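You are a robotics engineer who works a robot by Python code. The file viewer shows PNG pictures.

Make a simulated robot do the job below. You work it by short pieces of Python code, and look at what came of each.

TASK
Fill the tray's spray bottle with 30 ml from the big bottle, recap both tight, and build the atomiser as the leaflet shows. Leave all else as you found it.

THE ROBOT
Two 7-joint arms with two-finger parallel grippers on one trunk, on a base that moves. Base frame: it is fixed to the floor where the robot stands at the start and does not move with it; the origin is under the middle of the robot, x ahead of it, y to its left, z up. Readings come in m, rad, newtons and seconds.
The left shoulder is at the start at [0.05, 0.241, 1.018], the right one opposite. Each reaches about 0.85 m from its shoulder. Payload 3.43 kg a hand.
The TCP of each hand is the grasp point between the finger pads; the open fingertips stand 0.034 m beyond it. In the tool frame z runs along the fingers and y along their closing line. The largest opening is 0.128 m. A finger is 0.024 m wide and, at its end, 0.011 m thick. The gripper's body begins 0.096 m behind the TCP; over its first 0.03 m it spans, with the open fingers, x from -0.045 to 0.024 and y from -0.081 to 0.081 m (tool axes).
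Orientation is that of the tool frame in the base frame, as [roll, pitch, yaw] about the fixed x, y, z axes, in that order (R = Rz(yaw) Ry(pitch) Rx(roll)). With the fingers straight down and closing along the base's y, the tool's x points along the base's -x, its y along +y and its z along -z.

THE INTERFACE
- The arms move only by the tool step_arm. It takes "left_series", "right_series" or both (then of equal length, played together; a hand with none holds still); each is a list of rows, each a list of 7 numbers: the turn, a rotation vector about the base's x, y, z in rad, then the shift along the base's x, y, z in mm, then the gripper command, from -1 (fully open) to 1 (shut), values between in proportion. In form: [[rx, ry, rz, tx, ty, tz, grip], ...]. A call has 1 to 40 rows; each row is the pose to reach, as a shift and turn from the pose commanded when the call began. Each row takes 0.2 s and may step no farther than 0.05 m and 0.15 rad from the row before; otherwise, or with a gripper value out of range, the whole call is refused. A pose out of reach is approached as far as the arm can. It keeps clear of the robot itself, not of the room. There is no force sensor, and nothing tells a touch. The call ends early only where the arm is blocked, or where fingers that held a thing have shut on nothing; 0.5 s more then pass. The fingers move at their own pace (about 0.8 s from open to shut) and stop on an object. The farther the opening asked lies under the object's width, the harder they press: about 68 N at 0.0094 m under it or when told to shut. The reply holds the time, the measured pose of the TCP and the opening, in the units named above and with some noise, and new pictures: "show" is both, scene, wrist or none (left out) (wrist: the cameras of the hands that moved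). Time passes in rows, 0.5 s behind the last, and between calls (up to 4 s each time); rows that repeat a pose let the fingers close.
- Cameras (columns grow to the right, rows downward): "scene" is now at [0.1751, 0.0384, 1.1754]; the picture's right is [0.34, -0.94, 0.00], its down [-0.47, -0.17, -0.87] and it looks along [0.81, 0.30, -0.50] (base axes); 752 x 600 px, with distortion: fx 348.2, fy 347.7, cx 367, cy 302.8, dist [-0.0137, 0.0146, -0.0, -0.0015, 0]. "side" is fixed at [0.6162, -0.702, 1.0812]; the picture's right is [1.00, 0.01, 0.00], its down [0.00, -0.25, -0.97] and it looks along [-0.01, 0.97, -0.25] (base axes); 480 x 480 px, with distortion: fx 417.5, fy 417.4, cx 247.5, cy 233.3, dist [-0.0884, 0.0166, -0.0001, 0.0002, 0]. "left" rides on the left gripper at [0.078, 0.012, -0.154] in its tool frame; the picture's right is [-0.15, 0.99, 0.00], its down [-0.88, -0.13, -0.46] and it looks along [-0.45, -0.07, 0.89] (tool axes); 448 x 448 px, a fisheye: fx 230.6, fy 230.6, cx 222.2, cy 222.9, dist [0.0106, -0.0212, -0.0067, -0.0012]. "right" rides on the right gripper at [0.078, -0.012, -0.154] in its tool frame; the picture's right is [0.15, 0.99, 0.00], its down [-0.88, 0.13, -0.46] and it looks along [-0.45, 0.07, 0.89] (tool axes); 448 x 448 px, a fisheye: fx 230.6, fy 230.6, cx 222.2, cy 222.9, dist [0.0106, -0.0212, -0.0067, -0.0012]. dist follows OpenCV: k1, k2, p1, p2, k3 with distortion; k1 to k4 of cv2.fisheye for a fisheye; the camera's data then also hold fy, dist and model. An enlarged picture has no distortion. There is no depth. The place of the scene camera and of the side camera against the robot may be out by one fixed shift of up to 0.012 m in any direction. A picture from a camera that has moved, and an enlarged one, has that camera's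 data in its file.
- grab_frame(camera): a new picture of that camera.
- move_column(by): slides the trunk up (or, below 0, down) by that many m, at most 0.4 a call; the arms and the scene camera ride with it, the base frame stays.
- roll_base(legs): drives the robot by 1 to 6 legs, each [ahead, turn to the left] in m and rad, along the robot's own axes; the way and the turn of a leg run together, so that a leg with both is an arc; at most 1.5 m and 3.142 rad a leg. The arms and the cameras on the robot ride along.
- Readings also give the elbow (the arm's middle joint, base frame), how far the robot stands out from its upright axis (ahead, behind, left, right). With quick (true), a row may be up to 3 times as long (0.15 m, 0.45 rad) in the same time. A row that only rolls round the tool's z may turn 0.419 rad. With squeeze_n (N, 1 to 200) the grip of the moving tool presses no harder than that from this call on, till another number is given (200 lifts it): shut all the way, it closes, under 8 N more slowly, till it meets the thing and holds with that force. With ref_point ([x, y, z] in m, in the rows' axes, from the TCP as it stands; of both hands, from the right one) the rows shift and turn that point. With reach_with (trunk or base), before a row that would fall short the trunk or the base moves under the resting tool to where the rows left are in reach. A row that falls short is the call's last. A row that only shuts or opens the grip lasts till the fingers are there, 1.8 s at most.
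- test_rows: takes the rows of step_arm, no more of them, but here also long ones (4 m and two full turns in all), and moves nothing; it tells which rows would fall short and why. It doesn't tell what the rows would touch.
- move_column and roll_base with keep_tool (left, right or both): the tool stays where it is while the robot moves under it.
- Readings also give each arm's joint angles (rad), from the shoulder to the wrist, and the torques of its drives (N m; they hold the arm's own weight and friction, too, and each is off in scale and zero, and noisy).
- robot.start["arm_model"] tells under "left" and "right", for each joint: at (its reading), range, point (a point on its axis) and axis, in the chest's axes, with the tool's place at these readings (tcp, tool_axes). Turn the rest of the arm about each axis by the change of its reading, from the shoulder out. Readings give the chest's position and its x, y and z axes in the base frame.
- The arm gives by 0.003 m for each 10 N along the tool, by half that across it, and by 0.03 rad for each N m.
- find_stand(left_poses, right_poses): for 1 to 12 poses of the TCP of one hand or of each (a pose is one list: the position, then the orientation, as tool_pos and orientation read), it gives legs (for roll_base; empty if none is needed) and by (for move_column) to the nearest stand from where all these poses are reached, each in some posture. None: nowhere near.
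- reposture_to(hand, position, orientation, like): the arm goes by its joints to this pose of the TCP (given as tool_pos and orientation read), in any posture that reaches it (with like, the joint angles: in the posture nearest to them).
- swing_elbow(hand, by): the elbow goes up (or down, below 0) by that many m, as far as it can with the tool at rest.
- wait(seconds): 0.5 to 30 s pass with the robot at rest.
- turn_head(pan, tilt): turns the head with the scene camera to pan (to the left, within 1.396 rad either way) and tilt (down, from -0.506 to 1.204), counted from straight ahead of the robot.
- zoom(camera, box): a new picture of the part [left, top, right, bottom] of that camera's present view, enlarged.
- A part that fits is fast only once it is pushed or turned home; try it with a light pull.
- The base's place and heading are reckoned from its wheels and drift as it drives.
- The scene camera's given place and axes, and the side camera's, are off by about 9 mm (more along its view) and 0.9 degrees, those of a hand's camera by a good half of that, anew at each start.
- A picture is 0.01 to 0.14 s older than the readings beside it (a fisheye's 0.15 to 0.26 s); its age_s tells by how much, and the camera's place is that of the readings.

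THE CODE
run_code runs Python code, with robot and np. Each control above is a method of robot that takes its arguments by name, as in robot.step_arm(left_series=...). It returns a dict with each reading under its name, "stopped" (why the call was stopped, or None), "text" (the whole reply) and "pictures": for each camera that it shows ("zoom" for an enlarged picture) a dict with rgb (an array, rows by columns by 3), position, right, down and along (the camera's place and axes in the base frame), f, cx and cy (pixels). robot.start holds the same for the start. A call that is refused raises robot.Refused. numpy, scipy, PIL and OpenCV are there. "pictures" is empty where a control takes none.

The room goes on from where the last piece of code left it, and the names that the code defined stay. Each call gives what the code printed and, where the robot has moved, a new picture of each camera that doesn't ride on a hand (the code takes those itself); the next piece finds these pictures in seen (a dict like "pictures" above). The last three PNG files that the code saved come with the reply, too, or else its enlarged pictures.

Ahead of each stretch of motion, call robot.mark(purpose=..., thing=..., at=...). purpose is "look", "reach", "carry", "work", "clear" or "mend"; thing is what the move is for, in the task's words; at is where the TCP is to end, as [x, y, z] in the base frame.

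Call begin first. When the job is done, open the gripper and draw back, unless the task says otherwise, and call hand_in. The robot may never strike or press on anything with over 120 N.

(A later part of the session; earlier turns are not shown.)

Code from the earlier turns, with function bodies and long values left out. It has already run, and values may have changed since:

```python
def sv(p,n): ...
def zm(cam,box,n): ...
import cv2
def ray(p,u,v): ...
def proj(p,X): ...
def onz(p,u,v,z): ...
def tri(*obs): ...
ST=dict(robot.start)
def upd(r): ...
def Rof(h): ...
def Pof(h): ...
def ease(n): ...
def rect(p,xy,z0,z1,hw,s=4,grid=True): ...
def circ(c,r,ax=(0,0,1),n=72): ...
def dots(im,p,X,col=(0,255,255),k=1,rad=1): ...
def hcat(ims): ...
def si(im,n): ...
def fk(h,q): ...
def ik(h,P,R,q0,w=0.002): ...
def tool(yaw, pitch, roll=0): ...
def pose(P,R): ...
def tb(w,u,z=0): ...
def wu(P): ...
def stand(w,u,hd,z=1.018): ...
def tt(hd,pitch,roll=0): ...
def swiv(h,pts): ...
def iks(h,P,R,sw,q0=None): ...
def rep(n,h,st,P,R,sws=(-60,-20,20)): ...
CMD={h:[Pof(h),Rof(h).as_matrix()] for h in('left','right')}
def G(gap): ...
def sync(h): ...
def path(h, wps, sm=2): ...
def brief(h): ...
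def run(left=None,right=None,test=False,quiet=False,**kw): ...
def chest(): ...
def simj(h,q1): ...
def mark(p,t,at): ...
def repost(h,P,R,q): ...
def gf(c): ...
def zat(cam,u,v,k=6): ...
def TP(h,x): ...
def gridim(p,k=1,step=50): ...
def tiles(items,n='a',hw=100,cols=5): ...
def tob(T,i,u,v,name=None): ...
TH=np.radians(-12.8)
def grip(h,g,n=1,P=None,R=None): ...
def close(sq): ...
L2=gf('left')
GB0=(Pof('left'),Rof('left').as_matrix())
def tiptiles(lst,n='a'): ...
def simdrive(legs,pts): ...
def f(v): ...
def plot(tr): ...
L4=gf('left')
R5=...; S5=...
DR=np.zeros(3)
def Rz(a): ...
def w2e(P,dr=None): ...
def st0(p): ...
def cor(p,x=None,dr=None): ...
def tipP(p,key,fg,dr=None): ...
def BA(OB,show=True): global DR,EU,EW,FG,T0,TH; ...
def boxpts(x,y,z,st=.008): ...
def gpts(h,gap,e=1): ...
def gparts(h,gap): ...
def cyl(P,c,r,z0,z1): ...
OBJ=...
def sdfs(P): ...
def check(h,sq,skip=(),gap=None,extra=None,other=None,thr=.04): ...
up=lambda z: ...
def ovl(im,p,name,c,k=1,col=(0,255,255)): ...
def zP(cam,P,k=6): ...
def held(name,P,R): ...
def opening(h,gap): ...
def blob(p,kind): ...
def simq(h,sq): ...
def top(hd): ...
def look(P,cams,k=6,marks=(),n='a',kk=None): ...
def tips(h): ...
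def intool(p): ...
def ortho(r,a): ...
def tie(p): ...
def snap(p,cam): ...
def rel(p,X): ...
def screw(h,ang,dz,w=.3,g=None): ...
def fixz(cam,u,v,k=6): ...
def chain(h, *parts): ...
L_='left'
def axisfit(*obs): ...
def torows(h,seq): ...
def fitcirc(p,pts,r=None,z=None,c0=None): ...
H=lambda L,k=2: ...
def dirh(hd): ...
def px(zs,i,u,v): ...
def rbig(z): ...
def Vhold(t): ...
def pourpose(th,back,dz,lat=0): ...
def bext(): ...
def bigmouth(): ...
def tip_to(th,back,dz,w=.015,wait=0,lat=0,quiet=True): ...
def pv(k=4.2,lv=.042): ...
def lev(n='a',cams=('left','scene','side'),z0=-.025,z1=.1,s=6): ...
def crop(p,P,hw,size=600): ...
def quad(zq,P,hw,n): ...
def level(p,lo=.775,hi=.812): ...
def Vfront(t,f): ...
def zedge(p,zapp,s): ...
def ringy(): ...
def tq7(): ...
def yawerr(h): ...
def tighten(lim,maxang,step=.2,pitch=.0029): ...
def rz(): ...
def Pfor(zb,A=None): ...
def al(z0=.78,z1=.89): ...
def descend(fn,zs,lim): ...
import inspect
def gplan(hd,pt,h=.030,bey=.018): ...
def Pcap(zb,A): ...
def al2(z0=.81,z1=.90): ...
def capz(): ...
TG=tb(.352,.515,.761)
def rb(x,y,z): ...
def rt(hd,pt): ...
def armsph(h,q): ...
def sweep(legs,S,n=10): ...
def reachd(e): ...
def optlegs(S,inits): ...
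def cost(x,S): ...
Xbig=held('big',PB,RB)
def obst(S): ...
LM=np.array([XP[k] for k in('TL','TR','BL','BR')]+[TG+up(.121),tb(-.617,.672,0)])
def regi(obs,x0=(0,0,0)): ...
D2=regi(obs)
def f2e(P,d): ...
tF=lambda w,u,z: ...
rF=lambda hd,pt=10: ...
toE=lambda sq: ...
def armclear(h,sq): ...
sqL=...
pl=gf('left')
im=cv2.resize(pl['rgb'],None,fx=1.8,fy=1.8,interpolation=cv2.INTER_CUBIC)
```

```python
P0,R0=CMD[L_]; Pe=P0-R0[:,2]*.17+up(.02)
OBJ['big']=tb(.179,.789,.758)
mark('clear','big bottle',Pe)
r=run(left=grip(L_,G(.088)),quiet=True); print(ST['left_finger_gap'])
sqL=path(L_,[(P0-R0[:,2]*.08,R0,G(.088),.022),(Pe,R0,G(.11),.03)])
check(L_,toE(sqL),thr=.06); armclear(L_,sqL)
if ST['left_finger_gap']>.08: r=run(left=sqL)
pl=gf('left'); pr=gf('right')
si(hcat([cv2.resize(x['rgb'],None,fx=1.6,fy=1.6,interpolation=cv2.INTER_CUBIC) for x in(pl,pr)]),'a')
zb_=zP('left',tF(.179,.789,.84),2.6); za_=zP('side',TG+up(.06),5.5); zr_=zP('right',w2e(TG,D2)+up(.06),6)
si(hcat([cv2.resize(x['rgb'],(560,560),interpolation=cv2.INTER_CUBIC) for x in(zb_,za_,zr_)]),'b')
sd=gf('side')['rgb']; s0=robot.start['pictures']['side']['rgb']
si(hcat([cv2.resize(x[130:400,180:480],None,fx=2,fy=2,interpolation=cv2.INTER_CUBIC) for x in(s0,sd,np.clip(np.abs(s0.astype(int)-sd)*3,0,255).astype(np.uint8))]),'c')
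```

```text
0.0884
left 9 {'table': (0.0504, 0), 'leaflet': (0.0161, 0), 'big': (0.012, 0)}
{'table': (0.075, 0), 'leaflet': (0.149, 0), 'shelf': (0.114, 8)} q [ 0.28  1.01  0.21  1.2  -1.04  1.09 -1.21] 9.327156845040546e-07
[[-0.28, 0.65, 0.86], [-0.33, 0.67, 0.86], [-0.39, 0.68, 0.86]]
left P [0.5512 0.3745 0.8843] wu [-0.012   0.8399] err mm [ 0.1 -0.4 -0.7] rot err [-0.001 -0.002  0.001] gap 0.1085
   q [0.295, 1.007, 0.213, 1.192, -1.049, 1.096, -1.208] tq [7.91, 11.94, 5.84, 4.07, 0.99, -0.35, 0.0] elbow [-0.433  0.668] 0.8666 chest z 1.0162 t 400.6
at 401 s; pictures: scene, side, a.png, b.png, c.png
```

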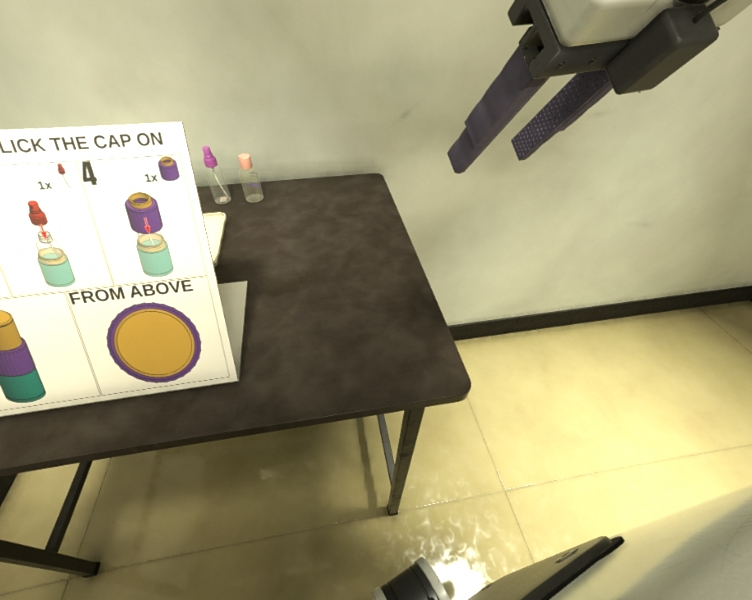

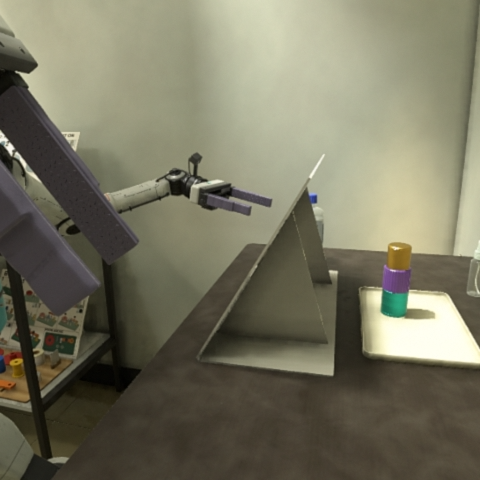

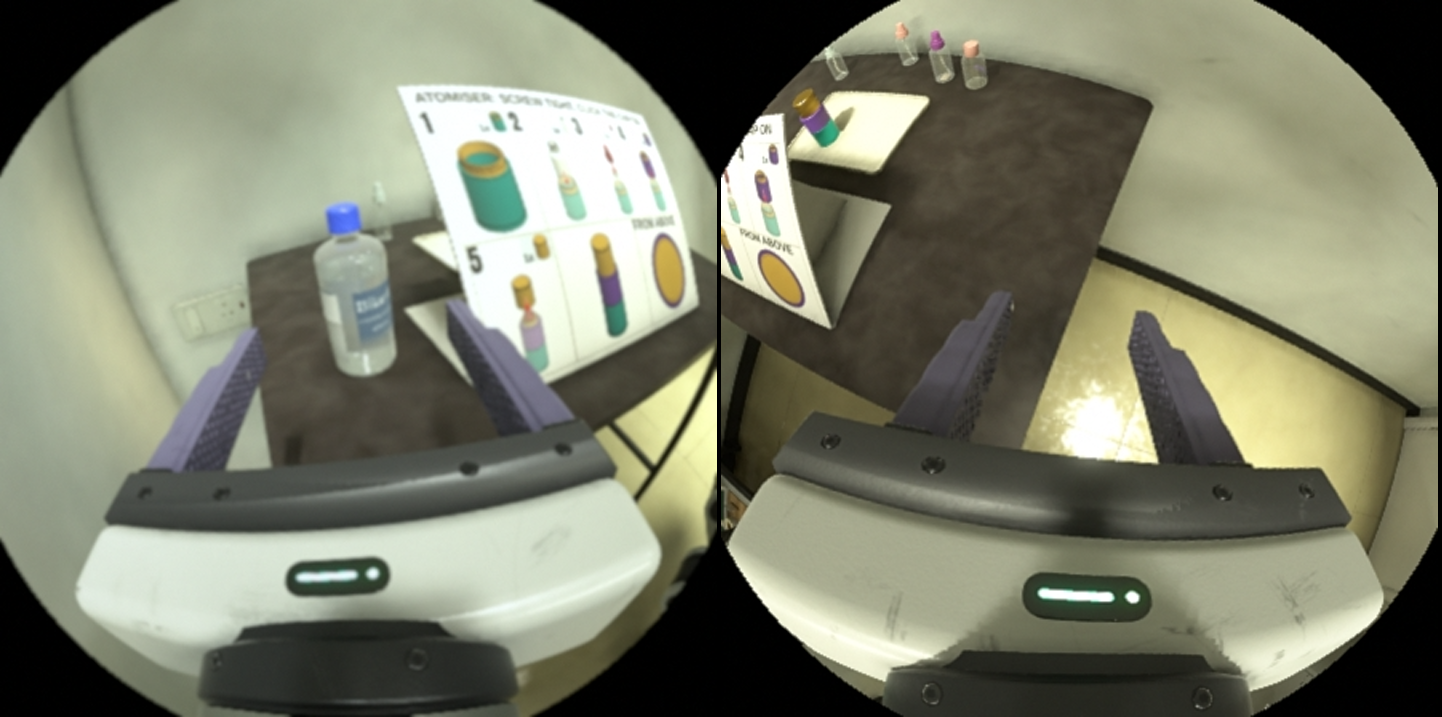

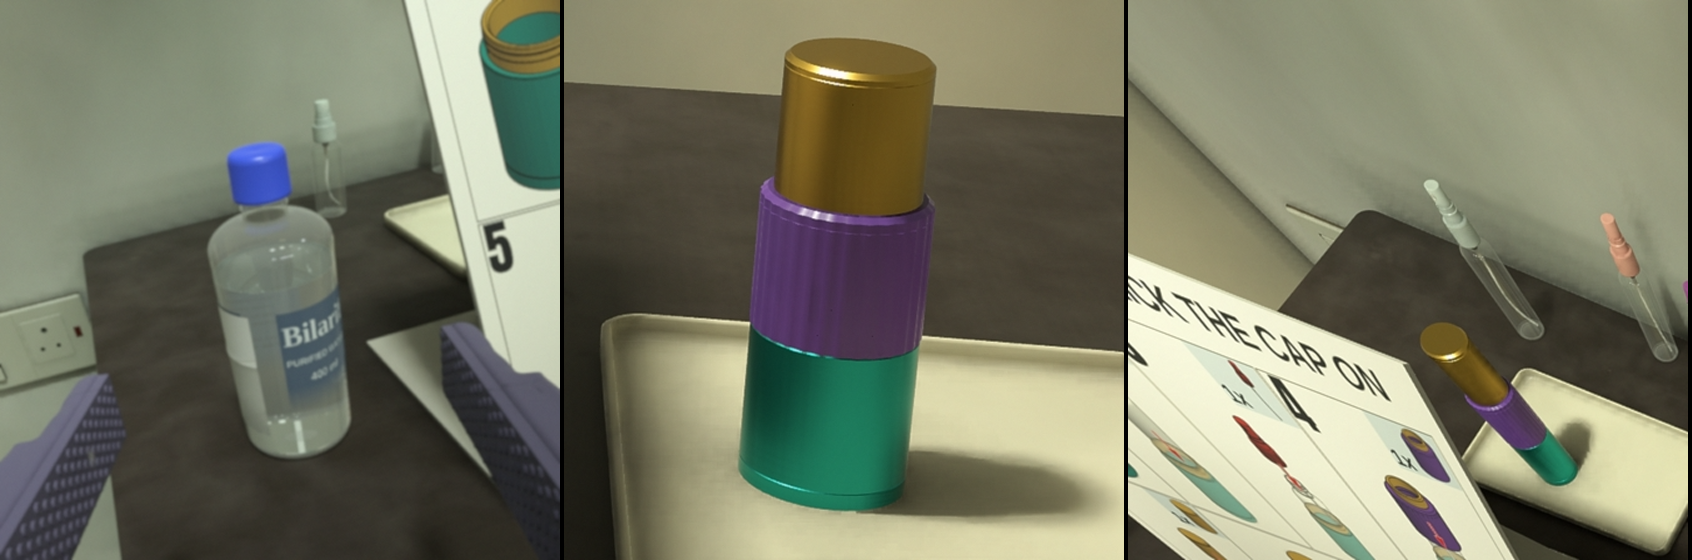

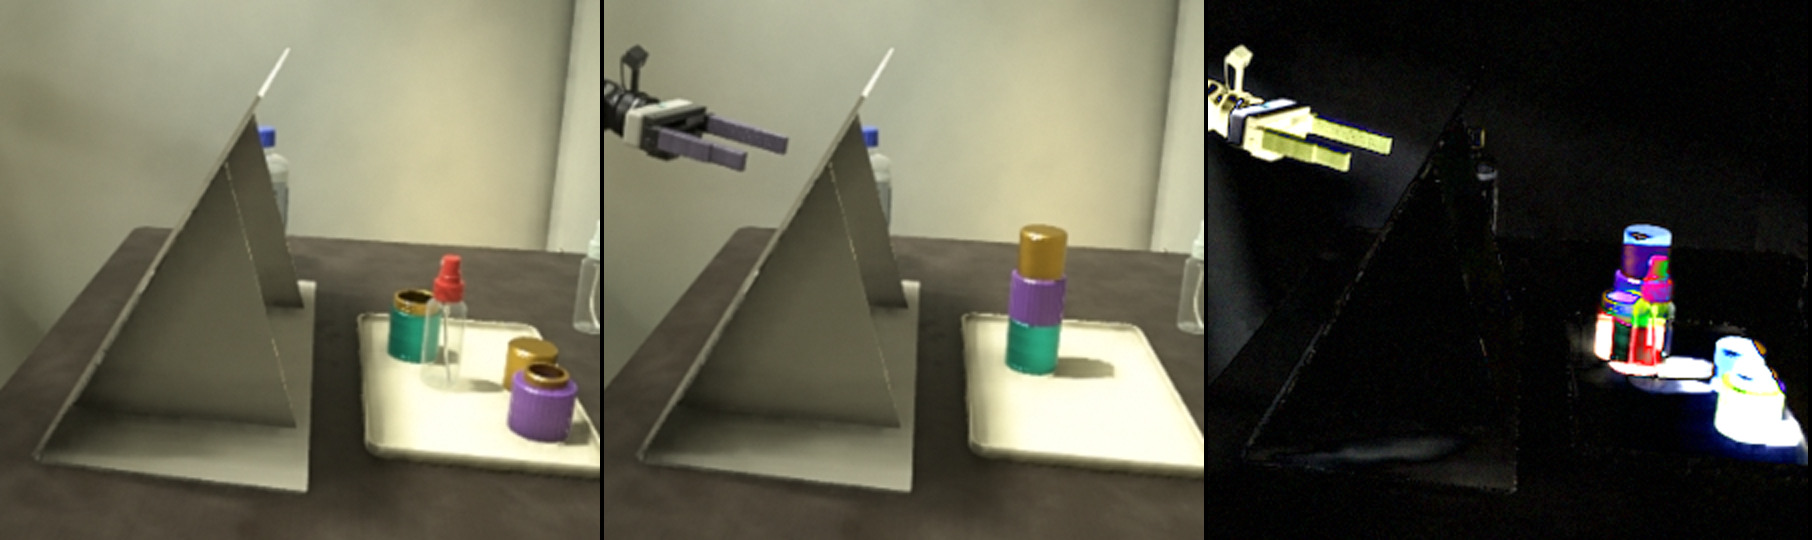

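```python
import linecache
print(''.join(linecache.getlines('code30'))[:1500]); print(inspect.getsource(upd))
print(S5.get('odo'),wu(S5['odo'][:2]),np.degrees(S5['odo'][2]-TH),L4.get('odo'))
x,y,th=L4['odo']
for d,a in [[0.024,-0.675],[0.45,0],[0.52,1.53]]:
    for i in range(40): th+=a/80; x+=d/40*np.cos(th); y+=d/40*np.sin(th); th+=a/80
print('planned',x,y,th)
si(hcat([S5['rgb'],R5['rgb']]),'a')
```

```text
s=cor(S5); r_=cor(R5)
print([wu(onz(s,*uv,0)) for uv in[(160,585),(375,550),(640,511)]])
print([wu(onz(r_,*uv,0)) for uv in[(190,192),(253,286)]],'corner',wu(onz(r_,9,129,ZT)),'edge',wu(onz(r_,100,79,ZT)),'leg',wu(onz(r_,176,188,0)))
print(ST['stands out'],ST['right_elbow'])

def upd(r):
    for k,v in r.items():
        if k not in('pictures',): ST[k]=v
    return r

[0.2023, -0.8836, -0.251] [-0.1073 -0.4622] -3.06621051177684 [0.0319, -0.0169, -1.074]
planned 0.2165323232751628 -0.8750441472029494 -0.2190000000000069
at 401 s; pictures: a.png
```

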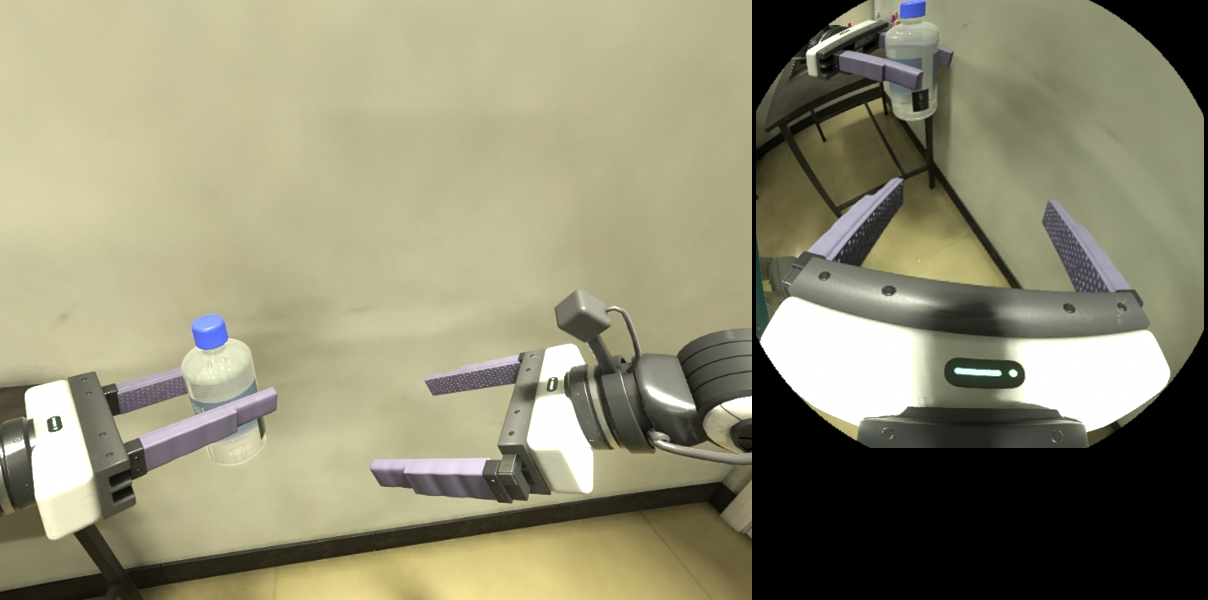

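Request:
hand_in()

```text
Handed in.
```

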